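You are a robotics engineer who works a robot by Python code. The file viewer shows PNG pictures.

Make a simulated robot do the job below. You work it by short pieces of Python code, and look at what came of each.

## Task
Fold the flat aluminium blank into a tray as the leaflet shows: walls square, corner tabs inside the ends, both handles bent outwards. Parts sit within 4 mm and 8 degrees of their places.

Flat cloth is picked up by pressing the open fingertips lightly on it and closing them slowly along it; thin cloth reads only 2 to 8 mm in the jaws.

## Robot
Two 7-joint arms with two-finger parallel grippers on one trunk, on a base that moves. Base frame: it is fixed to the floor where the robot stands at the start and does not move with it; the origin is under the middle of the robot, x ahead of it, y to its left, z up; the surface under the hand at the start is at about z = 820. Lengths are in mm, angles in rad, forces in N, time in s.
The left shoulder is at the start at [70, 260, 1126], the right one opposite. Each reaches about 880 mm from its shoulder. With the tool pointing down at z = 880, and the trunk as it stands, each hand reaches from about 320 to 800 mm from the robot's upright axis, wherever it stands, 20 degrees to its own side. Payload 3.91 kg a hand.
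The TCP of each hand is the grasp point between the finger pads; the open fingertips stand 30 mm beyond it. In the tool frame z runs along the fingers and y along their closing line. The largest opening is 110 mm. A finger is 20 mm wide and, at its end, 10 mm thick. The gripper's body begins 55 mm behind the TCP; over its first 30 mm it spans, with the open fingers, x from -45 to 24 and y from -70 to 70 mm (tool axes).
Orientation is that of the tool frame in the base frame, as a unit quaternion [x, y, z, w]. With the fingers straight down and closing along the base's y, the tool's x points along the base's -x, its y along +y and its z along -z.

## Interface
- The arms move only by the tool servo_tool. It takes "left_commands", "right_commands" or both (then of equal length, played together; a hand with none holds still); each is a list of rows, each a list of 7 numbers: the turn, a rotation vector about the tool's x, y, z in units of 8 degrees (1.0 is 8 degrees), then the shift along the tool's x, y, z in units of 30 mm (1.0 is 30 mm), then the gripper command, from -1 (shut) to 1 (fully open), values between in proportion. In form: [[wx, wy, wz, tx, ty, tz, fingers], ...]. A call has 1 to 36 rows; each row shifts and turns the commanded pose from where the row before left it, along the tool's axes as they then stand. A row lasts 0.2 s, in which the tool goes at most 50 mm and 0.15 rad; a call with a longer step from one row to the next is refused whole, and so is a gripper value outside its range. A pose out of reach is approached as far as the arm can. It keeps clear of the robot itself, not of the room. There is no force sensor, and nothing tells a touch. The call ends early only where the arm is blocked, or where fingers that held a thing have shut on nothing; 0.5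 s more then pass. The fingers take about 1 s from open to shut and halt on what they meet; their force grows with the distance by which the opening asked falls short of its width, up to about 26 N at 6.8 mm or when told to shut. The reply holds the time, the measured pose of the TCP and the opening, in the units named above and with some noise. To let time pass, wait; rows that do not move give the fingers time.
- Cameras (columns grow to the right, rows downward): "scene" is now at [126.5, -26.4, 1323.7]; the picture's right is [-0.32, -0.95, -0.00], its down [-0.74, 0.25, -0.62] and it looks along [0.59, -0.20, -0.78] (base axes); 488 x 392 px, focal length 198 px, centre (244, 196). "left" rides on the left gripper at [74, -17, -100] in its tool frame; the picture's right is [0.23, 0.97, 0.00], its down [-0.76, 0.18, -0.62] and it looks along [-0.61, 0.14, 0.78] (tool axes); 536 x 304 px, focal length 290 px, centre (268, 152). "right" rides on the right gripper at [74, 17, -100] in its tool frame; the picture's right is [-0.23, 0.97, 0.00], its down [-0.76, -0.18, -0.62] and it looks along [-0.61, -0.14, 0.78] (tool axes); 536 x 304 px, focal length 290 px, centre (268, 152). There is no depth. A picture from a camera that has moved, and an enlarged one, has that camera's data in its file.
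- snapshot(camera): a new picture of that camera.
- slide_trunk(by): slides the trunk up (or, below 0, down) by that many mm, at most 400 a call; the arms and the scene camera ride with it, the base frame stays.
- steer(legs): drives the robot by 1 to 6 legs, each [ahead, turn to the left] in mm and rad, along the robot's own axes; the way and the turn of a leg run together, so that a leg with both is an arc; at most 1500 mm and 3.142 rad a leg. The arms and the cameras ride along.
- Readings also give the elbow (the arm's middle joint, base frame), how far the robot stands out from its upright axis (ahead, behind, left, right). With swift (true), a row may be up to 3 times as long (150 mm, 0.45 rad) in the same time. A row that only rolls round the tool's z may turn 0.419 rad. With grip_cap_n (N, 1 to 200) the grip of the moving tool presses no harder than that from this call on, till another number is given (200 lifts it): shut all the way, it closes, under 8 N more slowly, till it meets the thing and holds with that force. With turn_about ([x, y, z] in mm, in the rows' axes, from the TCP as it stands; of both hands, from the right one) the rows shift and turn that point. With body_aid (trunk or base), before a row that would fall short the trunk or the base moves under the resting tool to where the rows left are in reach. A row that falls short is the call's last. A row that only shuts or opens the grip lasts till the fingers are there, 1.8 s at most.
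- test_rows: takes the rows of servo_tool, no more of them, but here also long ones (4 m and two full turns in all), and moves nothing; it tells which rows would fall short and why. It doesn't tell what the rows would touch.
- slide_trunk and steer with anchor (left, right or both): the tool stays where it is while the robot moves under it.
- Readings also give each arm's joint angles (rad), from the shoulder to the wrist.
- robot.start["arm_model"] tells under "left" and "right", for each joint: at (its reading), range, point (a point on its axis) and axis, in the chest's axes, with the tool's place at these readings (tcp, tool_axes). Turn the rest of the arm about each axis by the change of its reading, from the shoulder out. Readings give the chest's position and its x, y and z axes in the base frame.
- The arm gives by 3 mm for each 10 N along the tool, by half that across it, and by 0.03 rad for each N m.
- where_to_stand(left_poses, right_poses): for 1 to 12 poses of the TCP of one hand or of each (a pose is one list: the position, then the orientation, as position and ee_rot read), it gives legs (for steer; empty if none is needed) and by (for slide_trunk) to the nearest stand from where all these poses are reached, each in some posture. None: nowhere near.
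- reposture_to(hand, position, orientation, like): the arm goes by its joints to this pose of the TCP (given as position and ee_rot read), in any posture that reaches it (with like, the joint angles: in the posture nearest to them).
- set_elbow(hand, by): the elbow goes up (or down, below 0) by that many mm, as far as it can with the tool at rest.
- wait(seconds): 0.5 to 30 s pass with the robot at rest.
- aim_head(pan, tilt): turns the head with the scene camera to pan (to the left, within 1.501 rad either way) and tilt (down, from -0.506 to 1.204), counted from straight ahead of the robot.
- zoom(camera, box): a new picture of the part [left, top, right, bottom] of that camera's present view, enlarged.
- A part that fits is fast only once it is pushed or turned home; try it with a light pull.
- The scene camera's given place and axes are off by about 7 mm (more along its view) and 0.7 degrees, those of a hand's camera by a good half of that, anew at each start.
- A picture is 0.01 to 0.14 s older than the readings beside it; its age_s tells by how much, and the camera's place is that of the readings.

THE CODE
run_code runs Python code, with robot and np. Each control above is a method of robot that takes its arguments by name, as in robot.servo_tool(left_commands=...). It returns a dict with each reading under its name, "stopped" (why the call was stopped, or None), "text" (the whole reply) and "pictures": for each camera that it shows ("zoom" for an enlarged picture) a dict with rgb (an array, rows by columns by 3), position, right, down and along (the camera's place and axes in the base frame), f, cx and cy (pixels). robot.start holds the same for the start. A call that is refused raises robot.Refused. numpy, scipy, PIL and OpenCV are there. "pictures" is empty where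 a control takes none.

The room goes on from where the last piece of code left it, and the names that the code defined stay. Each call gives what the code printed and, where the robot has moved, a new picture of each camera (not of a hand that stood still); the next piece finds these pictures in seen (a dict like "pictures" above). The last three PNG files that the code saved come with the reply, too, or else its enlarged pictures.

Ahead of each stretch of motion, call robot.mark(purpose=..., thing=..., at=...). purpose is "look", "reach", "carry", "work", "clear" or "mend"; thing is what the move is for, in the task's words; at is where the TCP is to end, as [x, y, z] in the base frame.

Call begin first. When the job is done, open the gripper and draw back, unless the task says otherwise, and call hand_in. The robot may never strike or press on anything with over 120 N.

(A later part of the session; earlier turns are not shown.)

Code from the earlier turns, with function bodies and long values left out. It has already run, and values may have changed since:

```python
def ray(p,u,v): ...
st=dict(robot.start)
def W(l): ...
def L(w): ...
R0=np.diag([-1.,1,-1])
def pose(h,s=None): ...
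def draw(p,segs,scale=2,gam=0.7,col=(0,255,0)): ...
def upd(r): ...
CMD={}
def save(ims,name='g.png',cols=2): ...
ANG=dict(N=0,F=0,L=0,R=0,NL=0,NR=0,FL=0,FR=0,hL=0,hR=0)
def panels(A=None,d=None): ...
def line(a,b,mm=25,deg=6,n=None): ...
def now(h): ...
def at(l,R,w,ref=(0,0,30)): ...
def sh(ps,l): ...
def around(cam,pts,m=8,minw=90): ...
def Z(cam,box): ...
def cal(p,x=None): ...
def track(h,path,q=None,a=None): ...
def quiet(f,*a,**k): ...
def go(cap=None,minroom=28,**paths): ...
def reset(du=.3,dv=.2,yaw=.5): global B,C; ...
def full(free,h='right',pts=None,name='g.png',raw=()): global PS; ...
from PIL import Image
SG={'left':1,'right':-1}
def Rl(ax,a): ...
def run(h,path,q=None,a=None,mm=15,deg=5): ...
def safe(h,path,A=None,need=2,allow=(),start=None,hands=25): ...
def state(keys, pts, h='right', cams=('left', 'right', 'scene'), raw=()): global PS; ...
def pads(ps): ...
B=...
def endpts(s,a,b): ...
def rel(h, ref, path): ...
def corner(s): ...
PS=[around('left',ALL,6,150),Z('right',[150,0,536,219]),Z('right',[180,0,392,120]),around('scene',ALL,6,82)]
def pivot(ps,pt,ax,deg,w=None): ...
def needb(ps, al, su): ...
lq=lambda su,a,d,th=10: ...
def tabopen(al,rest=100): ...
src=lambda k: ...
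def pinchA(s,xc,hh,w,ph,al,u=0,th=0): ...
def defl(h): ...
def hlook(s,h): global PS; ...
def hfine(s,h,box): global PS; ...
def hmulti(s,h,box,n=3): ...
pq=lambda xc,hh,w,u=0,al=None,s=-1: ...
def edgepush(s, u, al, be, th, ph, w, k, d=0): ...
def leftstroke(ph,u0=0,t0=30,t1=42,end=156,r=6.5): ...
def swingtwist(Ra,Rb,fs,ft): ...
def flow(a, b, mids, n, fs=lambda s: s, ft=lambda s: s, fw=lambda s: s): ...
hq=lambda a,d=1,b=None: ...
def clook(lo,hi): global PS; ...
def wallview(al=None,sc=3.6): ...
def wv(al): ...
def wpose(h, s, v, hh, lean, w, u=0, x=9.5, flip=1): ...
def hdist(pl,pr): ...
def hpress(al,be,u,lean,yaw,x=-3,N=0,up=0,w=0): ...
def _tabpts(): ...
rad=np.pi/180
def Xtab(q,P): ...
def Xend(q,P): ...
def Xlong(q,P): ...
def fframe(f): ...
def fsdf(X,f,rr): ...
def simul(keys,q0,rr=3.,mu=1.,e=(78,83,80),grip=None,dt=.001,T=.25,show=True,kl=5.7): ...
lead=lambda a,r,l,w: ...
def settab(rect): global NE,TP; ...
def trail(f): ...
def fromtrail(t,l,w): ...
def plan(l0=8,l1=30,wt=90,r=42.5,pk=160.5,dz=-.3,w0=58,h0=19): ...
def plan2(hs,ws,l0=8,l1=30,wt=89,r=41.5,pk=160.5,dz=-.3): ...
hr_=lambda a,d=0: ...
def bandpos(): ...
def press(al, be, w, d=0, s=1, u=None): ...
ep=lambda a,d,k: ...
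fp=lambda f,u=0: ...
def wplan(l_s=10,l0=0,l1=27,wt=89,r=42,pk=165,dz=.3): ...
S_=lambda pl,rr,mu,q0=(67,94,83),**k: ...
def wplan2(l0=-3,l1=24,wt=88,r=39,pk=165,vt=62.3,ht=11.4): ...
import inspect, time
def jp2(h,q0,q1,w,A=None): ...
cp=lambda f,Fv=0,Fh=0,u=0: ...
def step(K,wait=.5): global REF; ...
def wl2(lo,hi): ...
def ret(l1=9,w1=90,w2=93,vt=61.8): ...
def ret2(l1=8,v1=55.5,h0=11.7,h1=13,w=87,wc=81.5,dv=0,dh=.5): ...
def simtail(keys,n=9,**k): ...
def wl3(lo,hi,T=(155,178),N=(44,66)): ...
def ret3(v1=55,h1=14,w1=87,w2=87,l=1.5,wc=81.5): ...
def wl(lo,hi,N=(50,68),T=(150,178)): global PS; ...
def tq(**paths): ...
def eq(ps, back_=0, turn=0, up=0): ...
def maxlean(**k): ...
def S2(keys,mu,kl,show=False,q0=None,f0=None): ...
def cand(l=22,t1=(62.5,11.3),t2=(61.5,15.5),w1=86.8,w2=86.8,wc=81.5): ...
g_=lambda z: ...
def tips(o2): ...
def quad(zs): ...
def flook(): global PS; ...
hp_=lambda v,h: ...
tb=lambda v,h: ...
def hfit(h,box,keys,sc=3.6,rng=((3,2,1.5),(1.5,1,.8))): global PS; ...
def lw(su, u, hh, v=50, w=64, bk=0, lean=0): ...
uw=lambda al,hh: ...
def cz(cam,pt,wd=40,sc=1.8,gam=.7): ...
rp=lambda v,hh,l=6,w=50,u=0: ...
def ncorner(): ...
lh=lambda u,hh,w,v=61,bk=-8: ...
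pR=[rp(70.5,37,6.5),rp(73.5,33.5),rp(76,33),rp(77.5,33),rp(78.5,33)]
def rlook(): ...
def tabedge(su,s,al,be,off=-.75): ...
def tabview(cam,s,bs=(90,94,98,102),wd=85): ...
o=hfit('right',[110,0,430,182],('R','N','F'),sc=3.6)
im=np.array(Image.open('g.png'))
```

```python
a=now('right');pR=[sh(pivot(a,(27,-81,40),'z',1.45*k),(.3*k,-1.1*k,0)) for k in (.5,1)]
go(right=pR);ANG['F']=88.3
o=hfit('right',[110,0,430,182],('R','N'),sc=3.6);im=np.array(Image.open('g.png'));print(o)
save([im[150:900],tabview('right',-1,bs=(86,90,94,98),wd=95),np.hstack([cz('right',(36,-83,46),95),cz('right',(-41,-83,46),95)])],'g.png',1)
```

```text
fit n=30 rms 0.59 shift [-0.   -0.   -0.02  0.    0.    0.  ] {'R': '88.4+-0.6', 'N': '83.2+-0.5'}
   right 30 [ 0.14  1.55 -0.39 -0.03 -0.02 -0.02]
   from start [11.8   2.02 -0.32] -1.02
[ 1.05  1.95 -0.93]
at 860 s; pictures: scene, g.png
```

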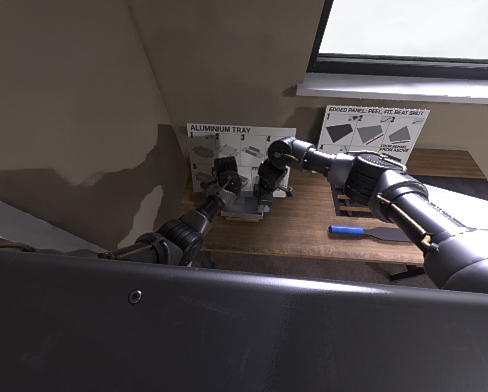

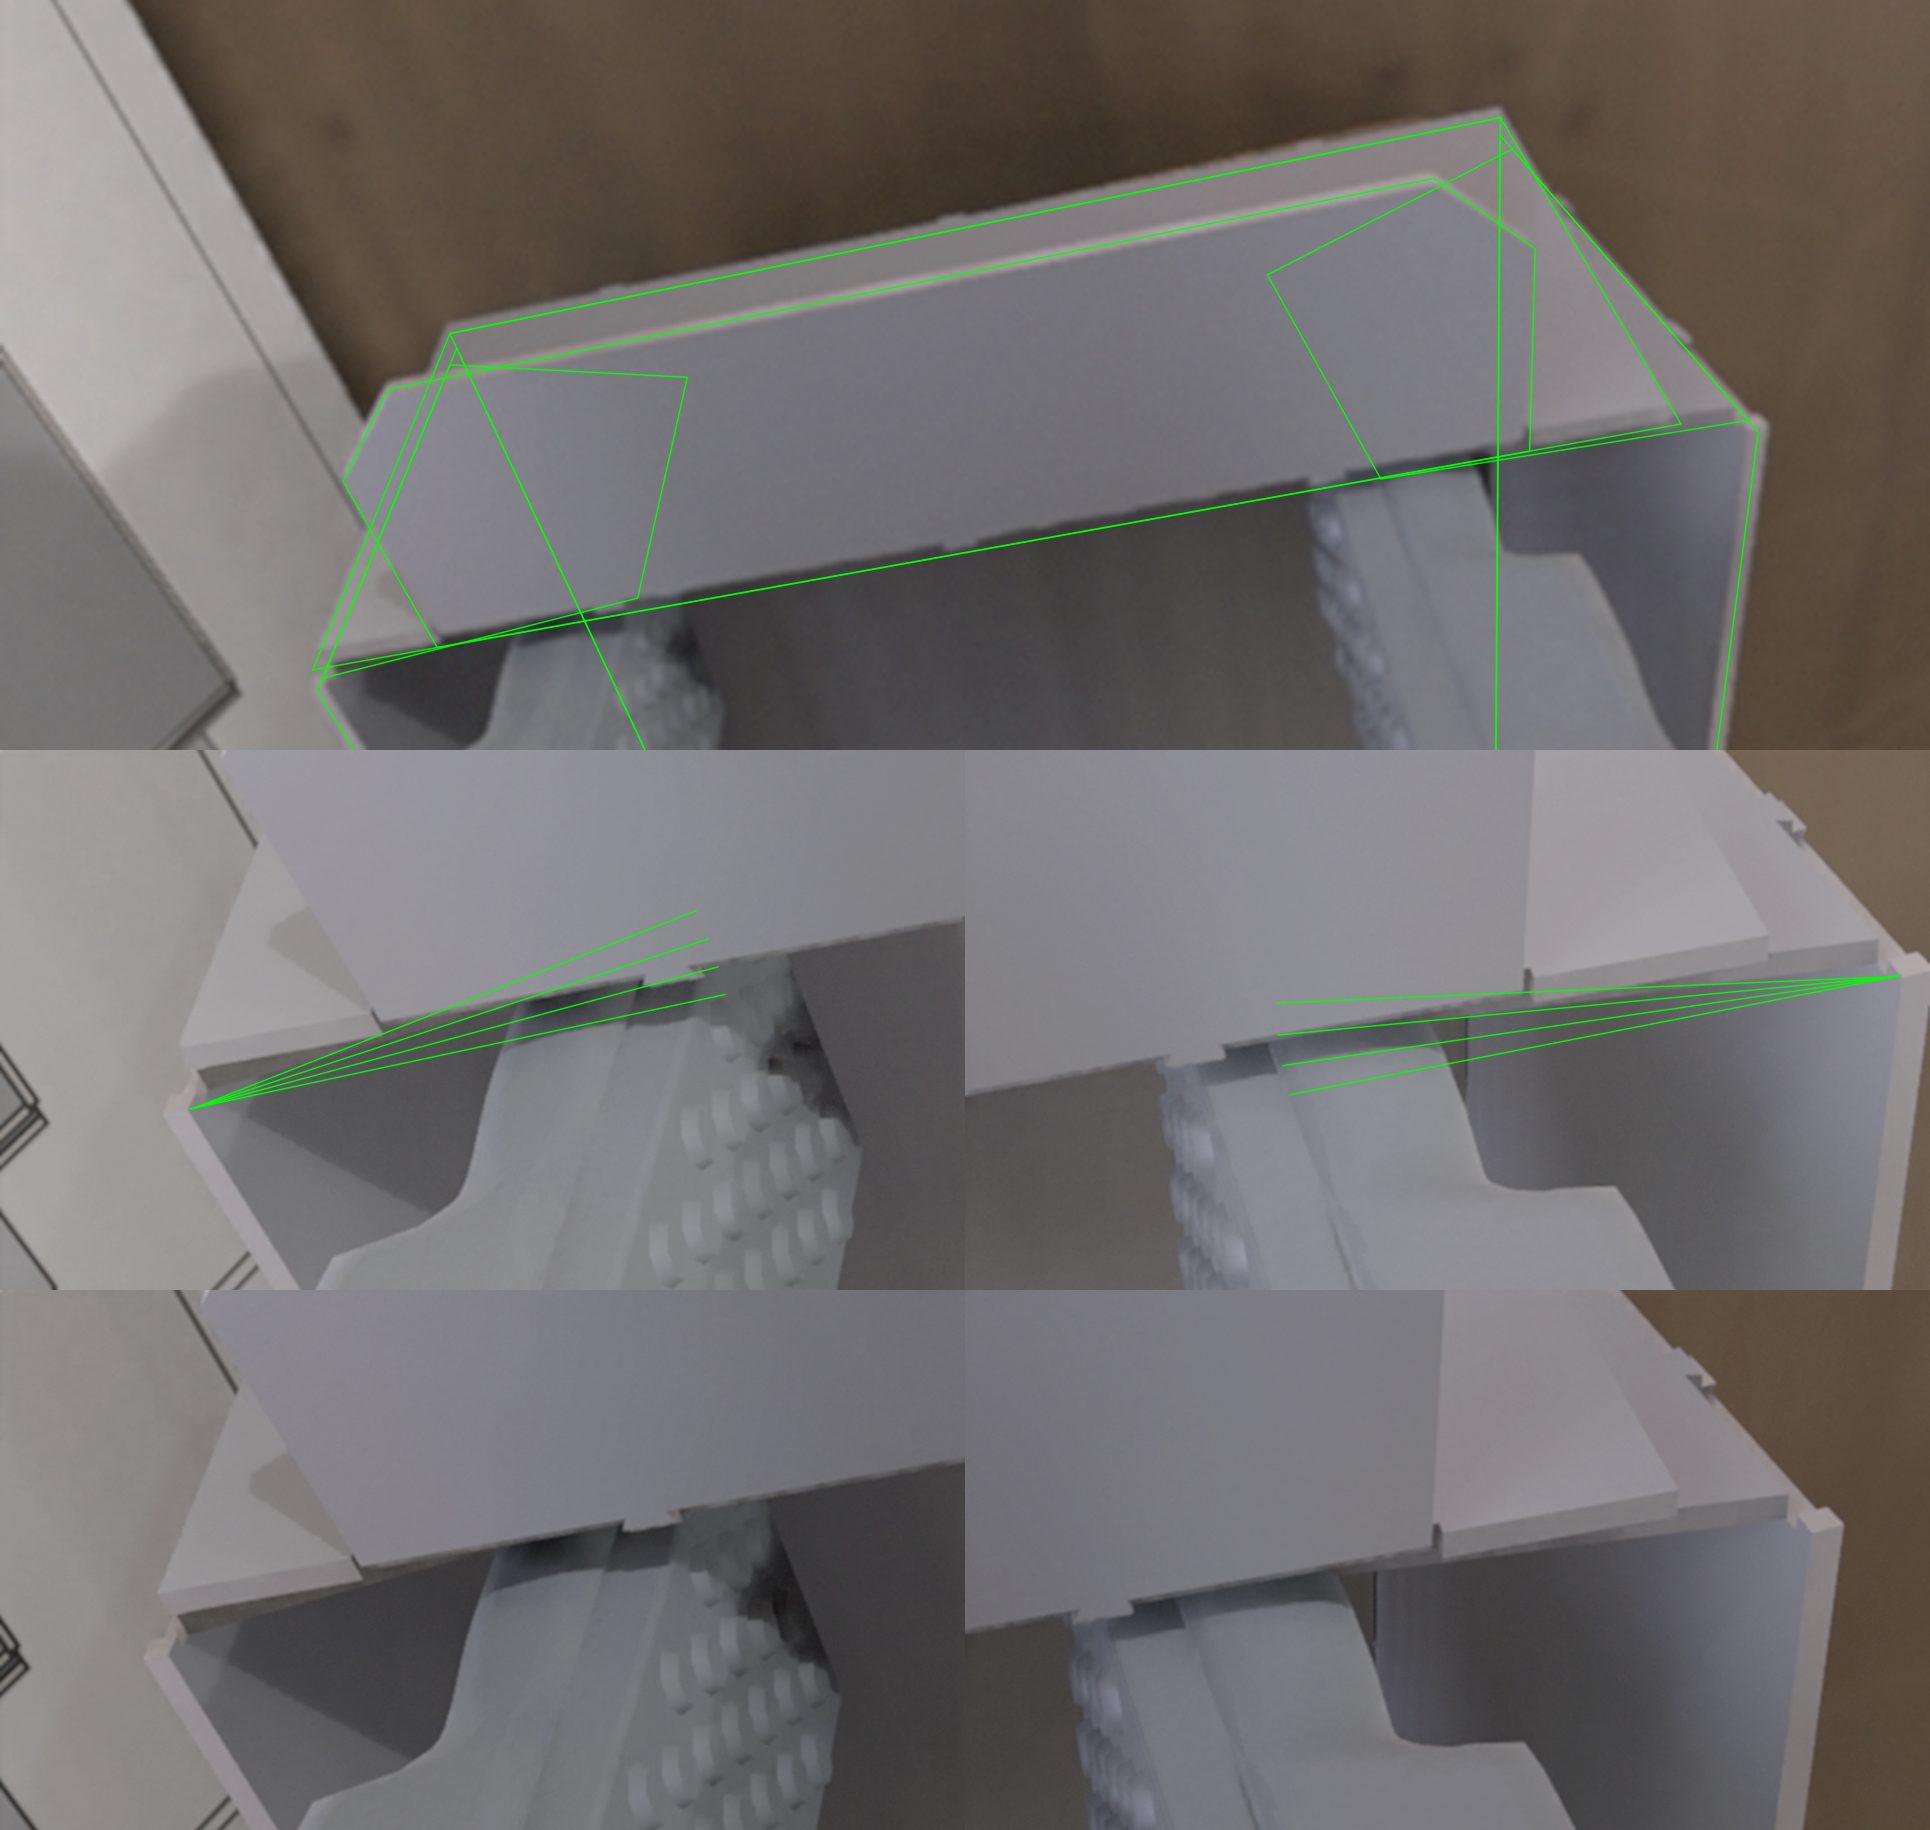

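```python
ANG.update(NR=92,FR=92.5,R=88.7,N=83);CMD['right']=(CMD['right'][0]+B@np.array([.7,1,-.4]),CMD['right'][1])
def rw(su,u,hh,v=-56,w=54,lean=8):
    R=B@Rl('x',lean)@Rl('z',-90*SG['right'])@R0;k=np.sign((B.T@R)[0,1]);return at((su*u,v,hh),R,w,(0,su*k*w/2,30))
pR=[rp(78.5,33.5,w=53.3,u=-.5),rp(73,41,7,w=53.3),rp(69,53,8,w=53.3,u=-3),rw(-1,42,59,w=53.3),rw(-1,56,59,w=53.3),rw(-1,63,53,w=53.3),rw(-1,62.5,45,w=53.3),rw(-1,60,42,w=53.3)]
safe('right',pR[1:],start=pR[0],need=.5,hands=22);print(run('right',pR))
pL=[sh(now('left'),(.45*k,0,-2*k)) for k in (0,0,1,2,3,4)];print(tq(left=[sh(now('left'),(0,0,-16))]))
robot.mark(purpose='mend',thing='near long wall: stand it square again',at=rw(-1,43,42)[0].tolist())
go(right=pR,left=pL);defl('left');print(st['left_joint angles'])
o=full(('N','R','NR','FR'),'right',list(endpts(-1,90,86)),raw=('right','scene'))
```

```text
right {'tip+1:NR': 3.9, 'tip+1:R': 6.8, 'tip+1:hR': 6.8, 'tip-1:FR': 3.9, 'tip-1:R': 6.8, 'tip-1:hR': 6.8, 'bump:other': 38, 'tip+1:N': 3.5}
(0.14, 200, array([ 1.02,  0.13, -1.48,  1.32, -1.28, -0.47,  1.06]))
every row is in reach
left tip read-cmd: blank axes [-0.7 -1.1 11.8] tool axes [ -1.1  -2.3 -11.6] turn [-0.  -0.2 -0.2] w 0.2 0 chest [-0.0036, 0.0015, 1.0] -0.3791 [1.7, 1.1, -0.393]
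[0.426, -0.168, -0.405, 1.124, 0.569, -1.733, -1.695]
fit n=53 rms 0.41 shift [-0.04 -1.02 -0.05  0.    0.    0.02] {'N': '82.8+-0.7', 'R': '89.7+-0.9', 'NR': '91.4+-17.6', 'FR': '92.5+-20.0'}
   left 0 [-0.  0. -0. -0. -0. -0.]
   right 35 [-0.6   1.06 -1.3  -0.04 -0.08 -0.04]
   scene 18 [-0.05  0.07  0.   -0.14 -0.07 -0.01]
   from start [10.33 -0.7  -0.35] -1.0
right true tip - commanded [[-1.2  -2.91  0.4 ]]
at 863 s; pictures: scene, right, g.png
```

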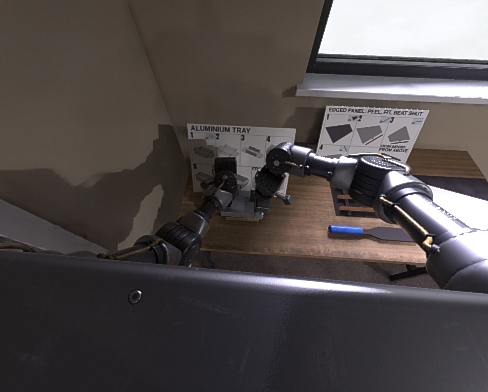

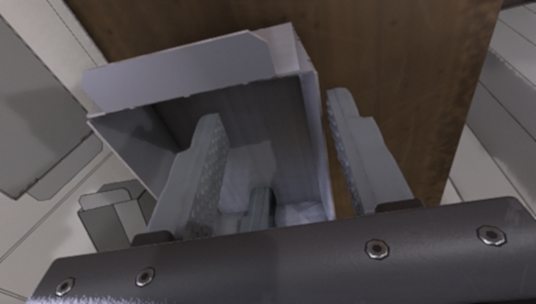

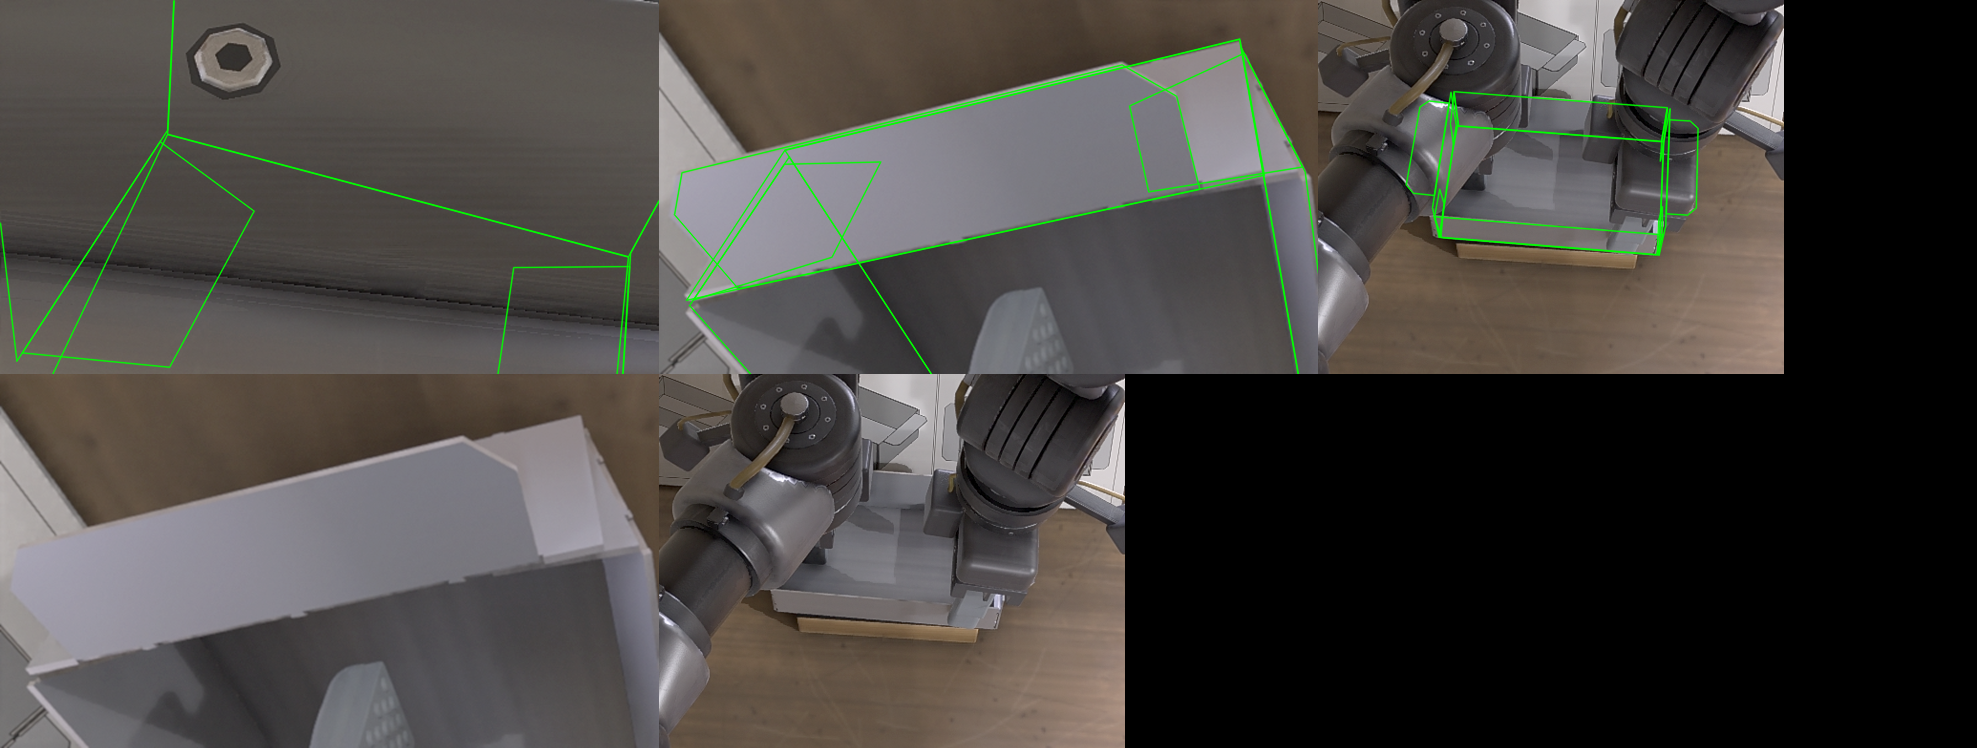

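```python
CMD['right']=(CMD['right'][0]+B@(.9*o*[1,0,1]),CMD['right'][1]);vv=L(CMD['right'][0]+30*CMD['right'][1][:,2])[1]
A1=[rw(-1,u,42.3,v=vv,w=53.3) for u in (56,52,48,45,uw(99,42)-.7)]
go(right=A1);upd(robot.wait(seconds=1.5))
o=state({'N':(90,106)},endpts(-1,90,86),'right',cams=('right','scene'));im0=np.array(Image.open('g.png'))
go(right=rel('right',A1[-1],[rw(-1,u,42.3,v=vv,w=53.3) for u in (46,48.5,51,53.5,56,59)]));upd(robot.wait(seconds=1))
o=state({'N':(80,96)},endpts(-1,90,86),'right',cams=('right','scene'))
save([np.hstack([im0[:374,:965],np.array(Image.open('g.png'))[:374,:965]]),np.hstack([cz('right',(42,-83,46),80),cz('right',(-42,-83,46),80)]),np.hstack([cz('left',(-44,83,49),70),cz('left',(44,83,49),70)])],'g.png',1)
```

```text
scan N [(102.0, 0.421), (105.0, 0.375), (96.0, 0.053)]
(array([11.4, -0.1, -0.3]), -1.0) {'N': 100.6} hand off [ 0.68 -2.06 -0.76] t None
scan N [(89.0, 0.142), (93.0, 0.123)]
(array([11. , -0.9, -0.3]), -1.0) {'N': 90.8} hand off [ 1.37 -3.25  0.68] t None
at 868 s; pictures: scene, g.png
```

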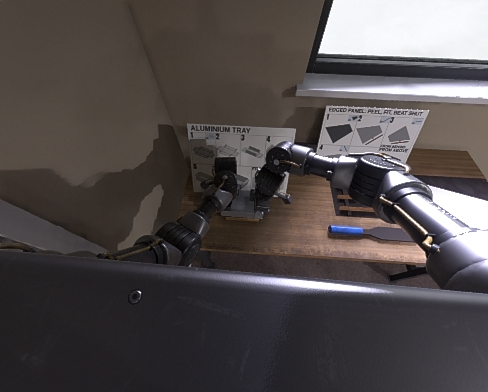

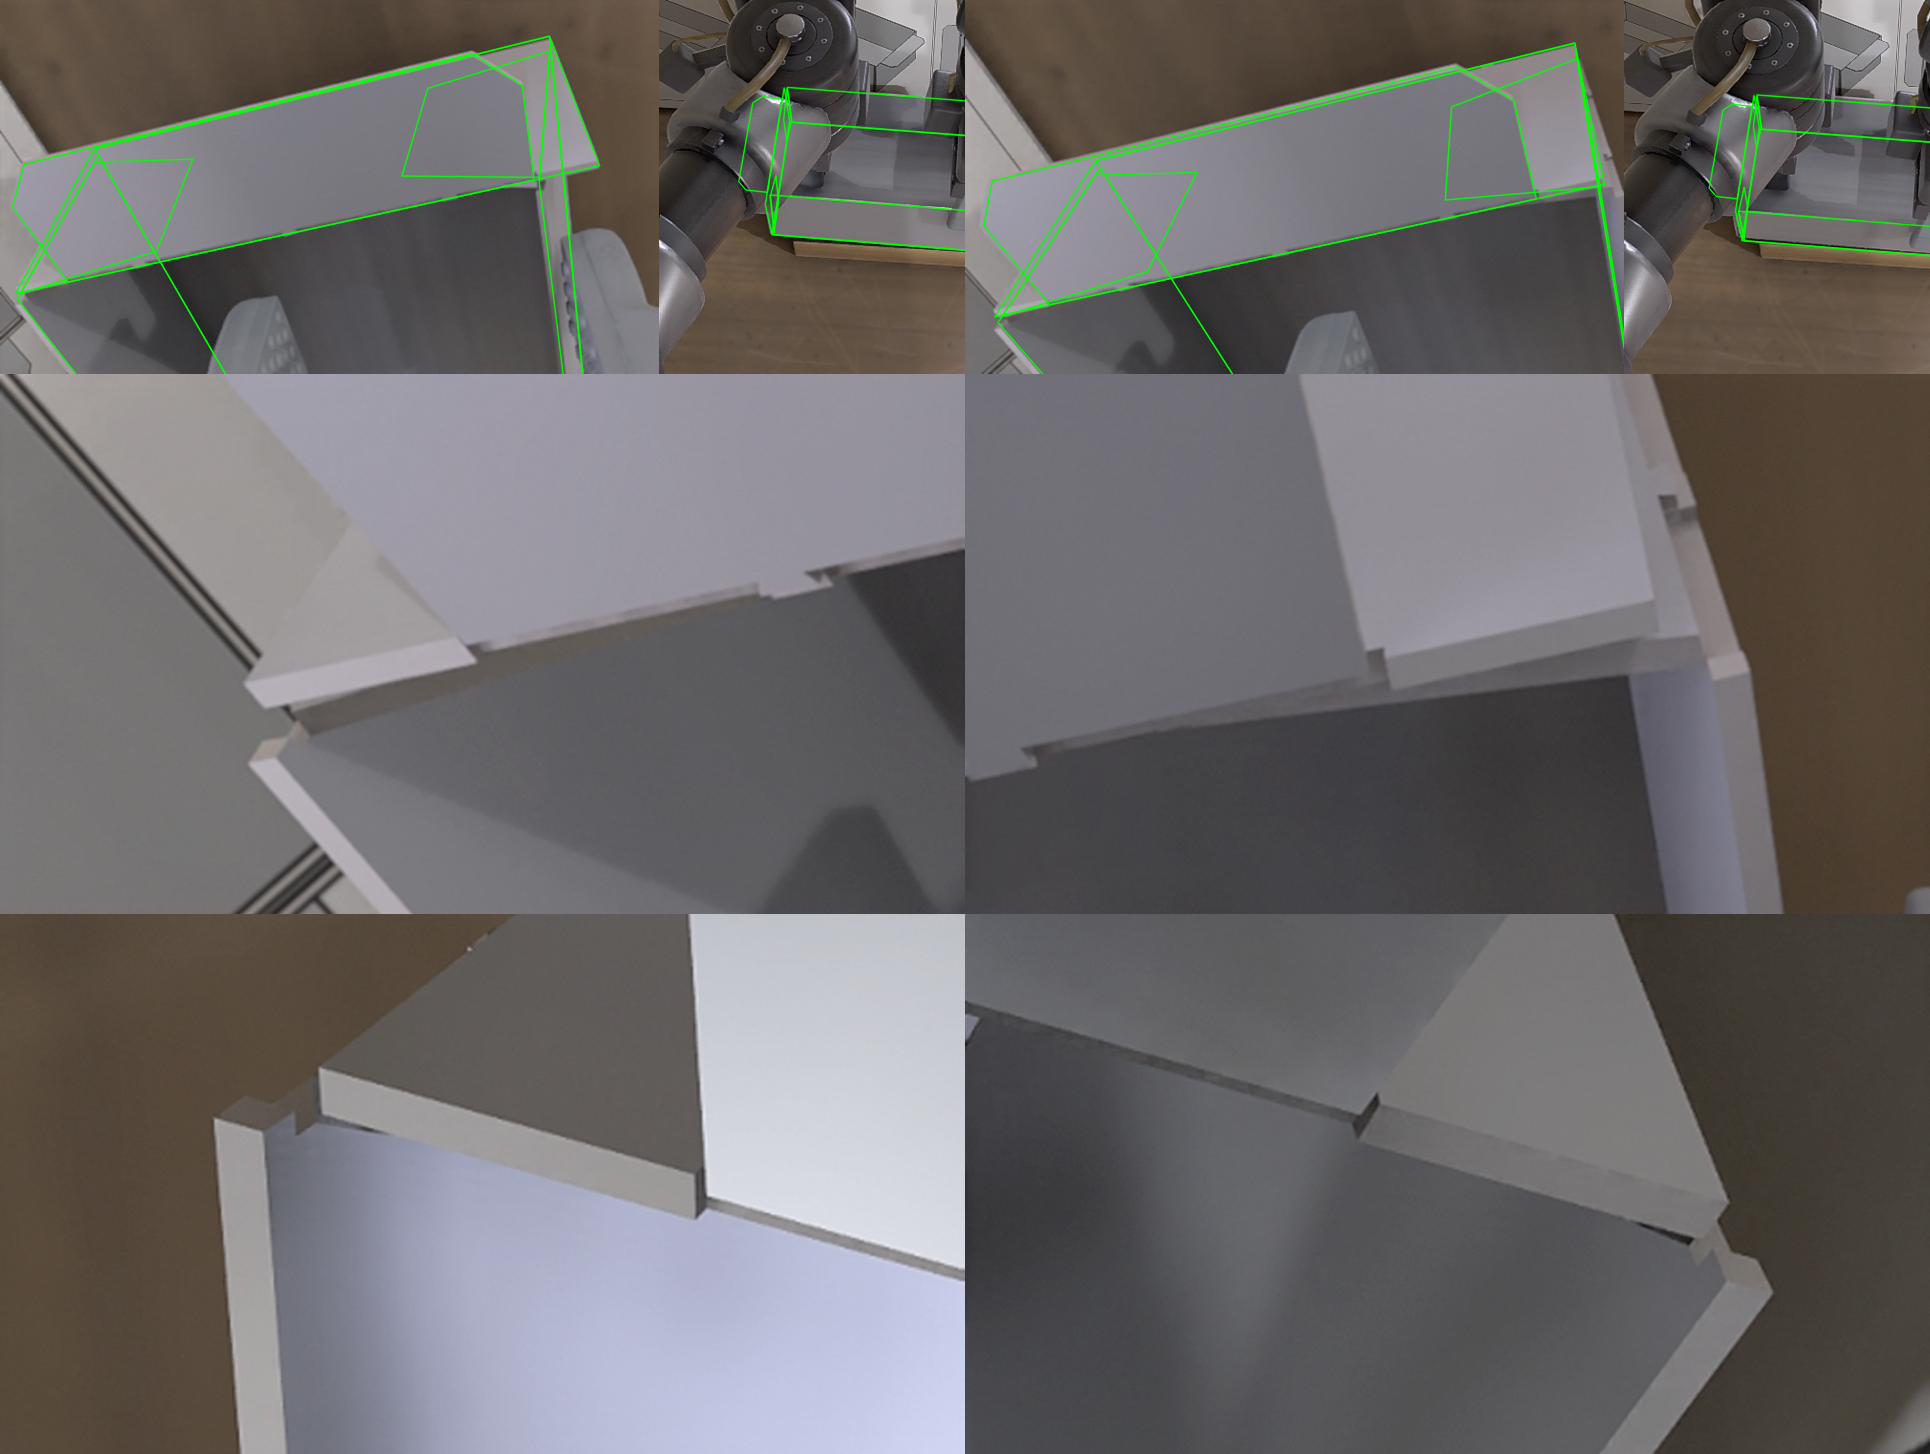

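```python
reset(11,1,-.9);ANG['N']=87.6
ZZ={'lN':around('left',[(-43,92,48)],0,170),'lF':around('left',[(43,92,48)],0,170),'rF':around('right',[(43,-90,42)],0,150),'rN':around('right',[(-43,-90,35)],0,150)}
save([np.hstack([g_(ZZ['lN']),g_(ZZ['lF'])]),np.hstack([g_(ZZ['rF']),g_(ZZ['rN'])])],'g.png',1)
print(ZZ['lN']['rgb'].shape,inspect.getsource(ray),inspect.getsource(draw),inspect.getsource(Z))
```

```text
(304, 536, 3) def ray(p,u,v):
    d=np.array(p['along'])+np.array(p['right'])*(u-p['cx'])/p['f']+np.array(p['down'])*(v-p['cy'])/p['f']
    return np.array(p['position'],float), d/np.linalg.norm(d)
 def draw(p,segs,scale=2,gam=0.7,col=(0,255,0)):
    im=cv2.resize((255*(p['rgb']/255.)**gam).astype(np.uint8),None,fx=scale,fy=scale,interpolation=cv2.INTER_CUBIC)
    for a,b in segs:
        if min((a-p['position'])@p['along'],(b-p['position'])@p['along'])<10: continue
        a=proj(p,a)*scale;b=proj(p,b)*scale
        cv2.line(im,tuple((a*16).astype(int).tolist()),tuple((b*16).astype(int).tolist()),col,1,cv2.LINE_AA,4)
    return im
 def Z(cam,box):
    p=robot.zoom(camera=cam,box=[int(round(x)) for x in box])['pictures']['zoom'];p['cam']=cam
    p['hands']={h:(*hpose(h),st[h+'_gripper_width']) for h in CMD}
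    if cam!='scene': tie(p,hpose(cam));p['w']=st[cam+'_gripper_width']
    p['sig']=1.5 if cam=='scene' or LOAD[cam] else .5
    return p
at 868 s; pictures: g.png
```

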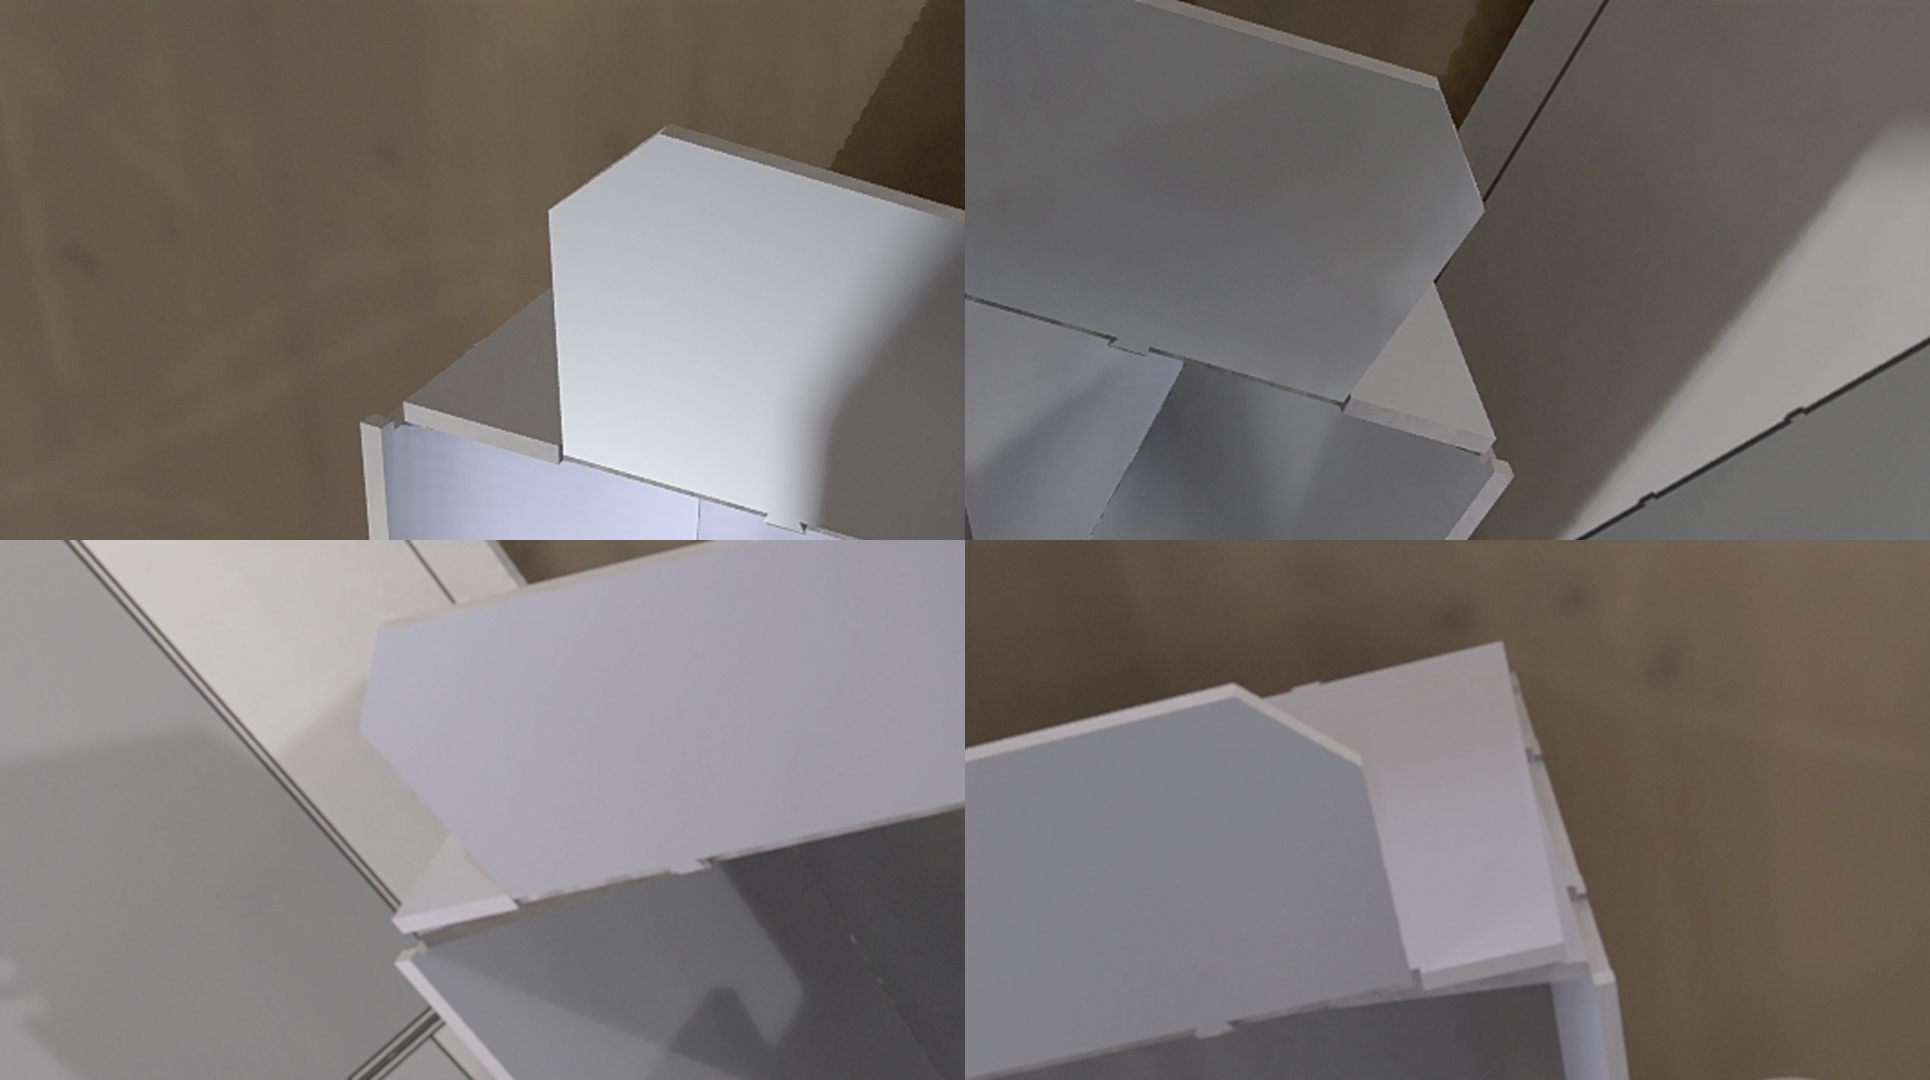

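```python
from scipy.ndimage import map_coordinates,gaussian_filter
def eplane(p,a,b,ox=0,oy=0,sc=1.8,hw=2.5):
    # sub-pixel edge between two picture points; returns the normal of its plane of sight (blank axes)
    a=(np.array(a,float)-[ox,oy])/sc;b=(np.array(b,float)-[ox,oy])/sc;im=[gaussian_filter(p['rgb'][...,c].astype(float),.7) for c in range(3)]
    for it in range(2):
        d=(b-a)/np.linalg.norm(b-a);n=np.array([-d[1],d[0]]);s=np.linspace(.08,.92,40);tt=np.linspace(-hw,hw,41)
        X=a+s[:,None,None]*(b-a)+tt[None,:,None]*n-.5;V=np.stack([map_coordinates(c,[X[...,1],X[...,0]],order=3) for c in im],-1)
        G=(np.diff(V,axis=1)**2).sum(-1)**2;tm=(G*(tt[1:]+tt[:-1])/2).sum(1)/G.sum(1);k=np.polyfit(s,tm,1);r_=tm-np.polyval(k,s);m=np.abs(r_)<2.5*r_.std();k=np.polyfit(s[m],tm[m],1)
        a,b=a+k[1]*n,b+(k[0]+k[1])*n
    q=cal(p);N=np.cross(ray(q,*a)[1],ray(q,*b)[1])@B;return N/np.linalg.norm(N)
def vdir(n1,n2,ref): d=np.cross(n1,n2);d/=np.linalg.norm(d);return d*np.sign(d@np.array(ref))
def rep(nm,s,hd_,wd_):
    g=np.degrees(np.arctan2(hd_[2],s*hd_[1]));al=np.degrees(np.arctan2(wd_[2],s*wd_[1]));print(nm,'handle slope %.1f wall %.1f fold %.1f'%(g,al,np.degrees(np.arccos(hd_@wd_))),hd_.round(3),wd_.round(3))
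hL_=vdir(eplane(ZZ['lN'],(549,211),(563,456)),eplane(ZZ['lF'],(1484,211),(1351,396),965),(0,1,0))
wL_=vdir(eplane(ZZ['lN'],(404,402),(551,289)),eplane(ZZ['lF'],(1496,439),(1435,283),965),(0,0,1));rep('left',1,hL_,wL_)
hR_=vdir(eplane(ZZ['rF'],(360,732),(505,893),0,540),eplane(ZZ['rN'],(1363,768),(1410,970),965,540),(0,-1,0))
wR_=vdir(eplane(ZZ['rF'],(392,918),(449,833),0,540),eplane(ZZ['rN'],(1562,942),(1502,642),965,540),(0,0,1));rep('right',-1,hR_,wR_)
for nm,n_ in (('lN',eplane(ZZ['lN'],(549,211),(563,456))),('lF',eplane(ZZ['lF'],(1484,211),(1351,396),965)),('rF',eplane(ZZ['rF'],(360,732),(505,893),0,540))): d=np.cross(n_,[1,0,0]);print(nm,np.degrees(np.arctan(d[2]/d[1])).round(1))
```

```text
left handle slope 7.0 wall 90.3 fold 83.4 [0.01 0.99 0.12] [ 0.01 -0.01  1.  ]
right handle slope 4.8 wall 89.1 fold 84.2 [-0.   -1.    0.08] [ 0.   -0.02  1.  ]
lN 6.0
lF 7.9
rF -4.7
at 868 s; pictures: none, as the robot has not moved
```

```python
def ewide(cam,p0,a,b,ox=0,oy=0,wd=100,hw=2.5):
    # the same edge, in a fresh and closer enlargement
    sn=robot.snapshot(camera=cam)['pictures'][cam];nat=lambda x:((np.array(x,float)-[ox,oy])/1.8-[p0['cx'],p0['cy']])/p0['f']*sn['f']+[sn['cx'],sn['cy']]
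    A,Bq=nat(a),nat(b);c_=(A+Bq)/2;hh=wd*304/536;p=Z(cam,[c_[0]-wd/2,max(c_[1]-hh/2,0),c_[0]+wd/2,max(c_[1]-hh/2,0)+hh])
    for k in ('position','right','down','along'): p[k]=p0[k]
    zz=lambda x:(x-[sn['cx'],sn['cy']])/sn['f']*p['f']+[p['cx'],p['cy']]
    return eplane(p,zz(A),zz(Bq),sc=1,hw=hw*1.5)
print([np.abs(np.array(ZZ['lN'][k])-ZZ['lF'][k]).max() for k in ('right','down','along')],ZZ['lN']['f'],ZZ['lN']['cx'],ZZ['lF']['cx'])
for i in range(3):
    hL_=vdir(ewide('left',ZZ['lN'],(549,211),(563,456),wd=92+8*i),ewide('left',ZZ['lF'],(1484,211),(1351,396),965,wd=92+8*i),(0,1,0))
    wL_=vdir(ewide('left',ZZ['lN'],(404,402),(551,289),wd=92+8*i),ewide('left',ZZ['lF'],(1496,439),(1435,283),965,wd=92+8*i),(0,0,1));rep('left',1,hL_,wL_)
ZZ['tN']=around('left',[(-52,52,49)],0,190);ZZ['tF']=around('left',[(51,58,49)],0,150)
save([np.hstack([g_(ZZ['tN']),g_(ZZ['tF'])])],'g.png',1)
```

```text
[np.float64(0.0), np.float64(0.0), np.float64(0.0)] 908.2 666.0 -151.3
left handle slope 7.0 wall 90.3 fold 83.3 [0.01 0.99 0.12] [ 0.01 -0.01  1.  ]
left handle slope 7.0 wall 90.3 fold 83.3 [0.01 0.99 0.12] [ 0.01 -0.01  1.  ]
left handle slope 7.0 wall 90.3 fold 83.3 [0.01 0.99 0.12] [ 0.   -0.01  1.  ]
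at 868 s; pictures: g.png
```

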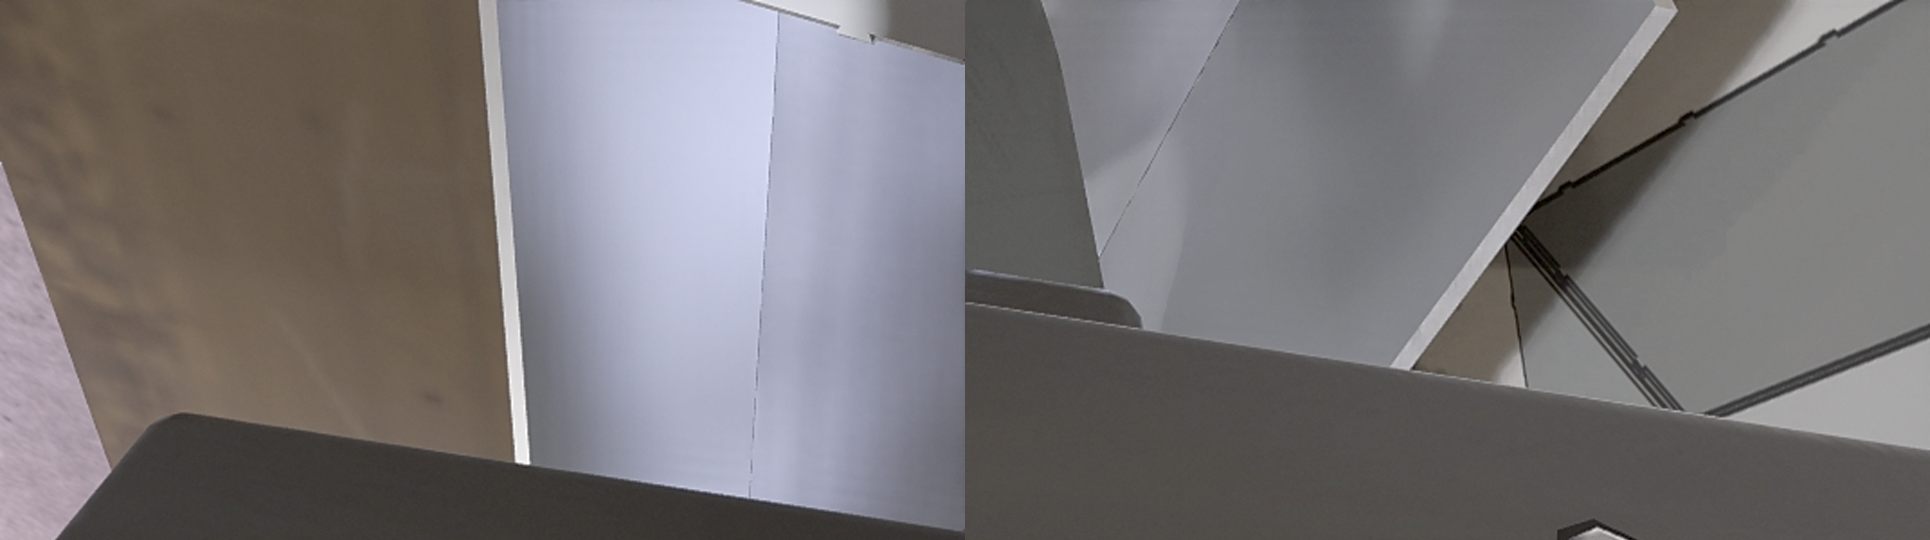

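```python
vL=vdir(eplane(ZZ['tN'],(480,10),(516,455)),eplane(ZZ['tF'],(1674,13),(1413,366),965),(0,1,0));print(vL.round(4),np.degrees(np.arctan2(vL[2],vL[1])))
ang=lambda a,b:np.degrees(np.arccos(a@b))
print('left wall to floor',ang(vL,wL_).round(2),'handle slope',ang(vL,hL_).round(2))
uL_=vdir(eplane(ZZ['lN'],(667,135),(960,219)),eplane(ZZ['lN'],(404,402),(558,445)),(1,0,0));print('check: squareness of hinge line to v, wall, handle',ang(uL_,vL).round(2),ang(uL_,wL_).round(2),ang(uL_,hL_).round(2))
```

```text
[ 0.01  1.   -0.  ] -0.20845351372206022
left wall to floor 90.55 handle slope 7.21
check: squareness of hinge line to v, wall, handle 89.97 90.01 89.92
at 868 s; pictures: none, as the robot has not moved
```

```python
ANG.update(L=90.5,hL=83.3,R=89,hR=84.2,F=88.5)
CMD['right']=(CMD['right'][0]+B@np.array([1,-2,0]),CMD['right'][1])
rh=lambda u,hh,w,v=-52,lean=10:at((u,v,hh),B@Rl('x',lean)@Rl('z',-90*SG['right'])@R0,w)
print(pads(now('right')))
pR=[rh(-32,51,53.3,-56,8),rh(-29,58,53.3,-55,8),rh(-15,60,40,-54,9),rh(-3,55,10,-52),rh(0,42,0,-50),rh(0,26,0,-48),rh(0,12,0,-47),rh(0,5,0,-47),rh(0,1.5,0,-47),rh(0,-2,0,-46.7),rh(0,-5,0,-46.4)]
safe('right',pR[:7],need=3,hands=22);print(run('right',pR))
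robot.mark(purpose='reach',thing='tray floor: hold it down',at=pR[-3][0].tolist())
go(right=pR);defl('right')
t,R=pose('left');l0=(t,CMD['left'][1],0);hq_=lambda v,h:fp((v,h,4,0))
pL=line(now('left'),l0,n=3)+[sh(l0,(0,0,6))]+flow(sh(l0,(0,0,6)),hq_(99.5,59),[(0,62,40),(0,68,59),(0,88,64)],8)
safe('left',pL[4:],start=pL[3],need=2.5,hands=22);print(run('left',pL),quiet(track,'left',pL).round(2)[:,1])
robot.mark(purpose='reach',thing='left handle: press it level',at=pL[-1][0].tolist())
go(left=pL,right=[sh(now('right'),(-.6*k,0,.2*k)) for k in (1,2,3)]);defl('right');print(st['left_joint angles'])
o=full((),'left',list(endpts(1,90,84)),raw=('left','right','scene'));tips(o)
```

```text
[[-57.7, -65.6, 41.0], [-4.4, -65.7, 41.0]]
right {'tip+1:N': 5.6, 'bump:other': 31, 'wrist:other': 43}
(0.19, 200, array([ 1.01,  0.05, -1.59,  1.01, -1.07, -0.32,  0.83]))
right tip read-cmd: blank axes [ 1.1 -0.3  6.3] tool axes [-0.8 -1.1 -6.2] turn [ 0.3 -0.1  0.1] w 0.0 0 chest [-0.0045, 0.0015, 1.0] -0.3793 [1.7, 1.1, -0.393]
left {'bump:other': 32, 'wrist:other': 41, 'tip+1:L': 7.7, 'tip+1:hL': 5.1, 'tip-1:L': 8.2, 'tip-1:hL': 5.1}
(0.1, 94.0, array([ 0.34, -0.03, -0.4 ,  1.52,  0.61, -1.87, -1.76])) [-0.18 -0.17 -0.17 -0.16 -0.14 -0.13 -0.11 -0.09 -0.07 -0.05 -0.04 -0.03]
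right tip read-cmd: blank axes [ 3.1 -0.1  5.5] tool axes [-0.9 -3.1 -5.5] turn [-0.   0.2 -0.1] w 0.0 0 chest [-0.0021, 0.0002, 1.0] -0.3792 [1.7, 1.1, -0.393]
[0.321, -0.031, -0.389, 1.536, 0.569, -1.869, -1.731]
fit n=102 rms 0.96 shift [ 0.17  0.08  0.05 -0.01  0.01  0.02] {}
   left 41 [-0.38 -0.56 -0.33  0.01  0.06  0.16]
   right 0 [-0.  0.  0. -0.  0. -0.]
   scene 61 [ 0.06  0.02  0.14 -0.11  0.02 -0.01]
   from start [11.12  1.18 -0.25] -1.22
left true tip - commanded [[-0.46 -0.26 -0.61]]
lead [-1.1 99.1 58.4] wall if touching 75.3 trail [ -1.3 118.   57.1]
at 874 s; pictures: scene, right, left, g.png
```

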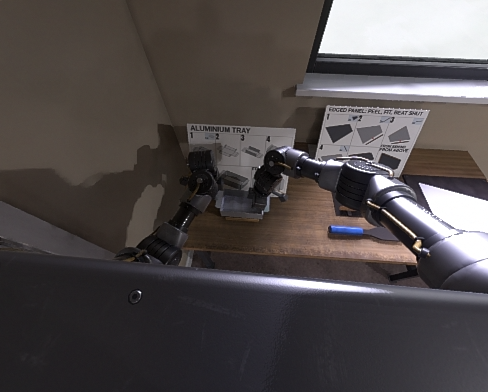

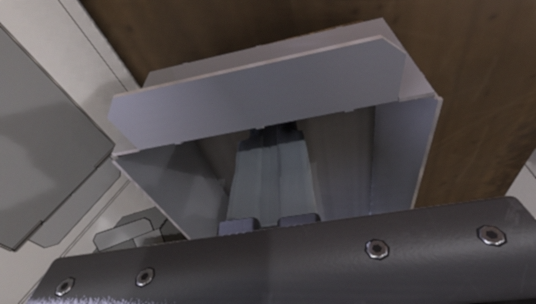

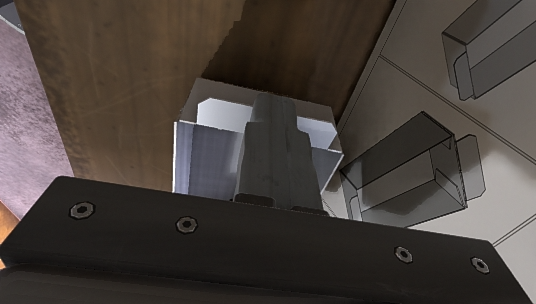

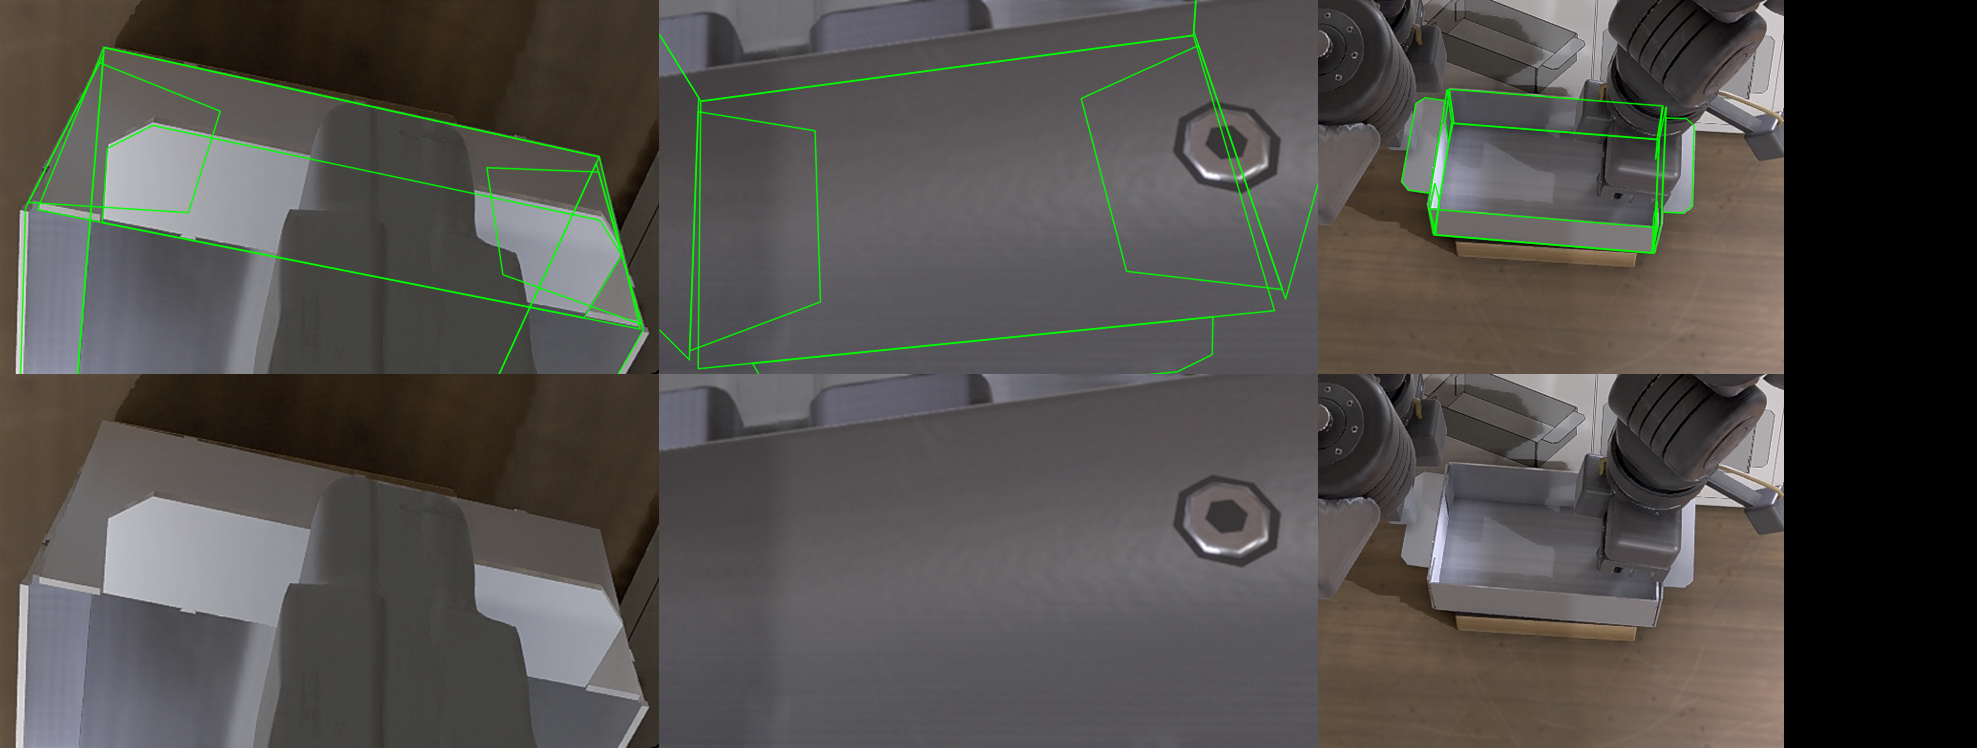

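```python
CMD['left']=(CMD['left'][0]+B@(.8*o),CMD['left'][1])
pL=[hq_(*x) for x in ((99.8,55),(100.6,52.5),(101.4,49.5),(101.1,46),(100,42.5),(98.3,39.3),(96.3,36.3))]
robot.mark(purpose='work',thing='left handle: press it level',at=pL[-1][0].tolist())
go(left=pL,right=[sh(now('right'),(.8*k,0,-1.2*k)) for k in (1,2)]);REF=pL[-1];defl('left');ANG['hL']=138
def hview():
    global ZZ
    ZZ['lN']=around('left',[(-45,88,38)],0,120);ZZ['lF']=around('left',[(45,88,38)],0,120);return np.hstack([g_(ZZ['lN']),g_(ZZ['lF'])])
o=state({'L':(82,96),'hL':(125,146)},endpts(1,90,130),'left',cams=('left','scene'));tips(o);save([hview(),np.array(Image.open('g.png'))],'g.png',1)
```

```text
left tip read-cmd: blank axes [-2.   0.9  1. ] tool axes [ 0.8 -2.  -1.1] turn [-0.  -0.1 -0.2] w 0.2 0 chest [-0.0035, 0.0008, 1.0] -0.3791 [1.7, 1.1, -0.393]
scan L [(90.0, 0.49)]
scan hL [(131.0, 0.361), (133.0, 0.353)]
(array([11. ,  0.6, -0.3]), -1.0) {'L': 89.5, 'hL': 135.6} hand off [-2.35  0.56  2.66] t None
lead [-1.8 97.5 39. ] wall if touching 70.4 trail [ -1.8 116.4  37.6]
at 876 s; pictures: scene, left, g.png
```

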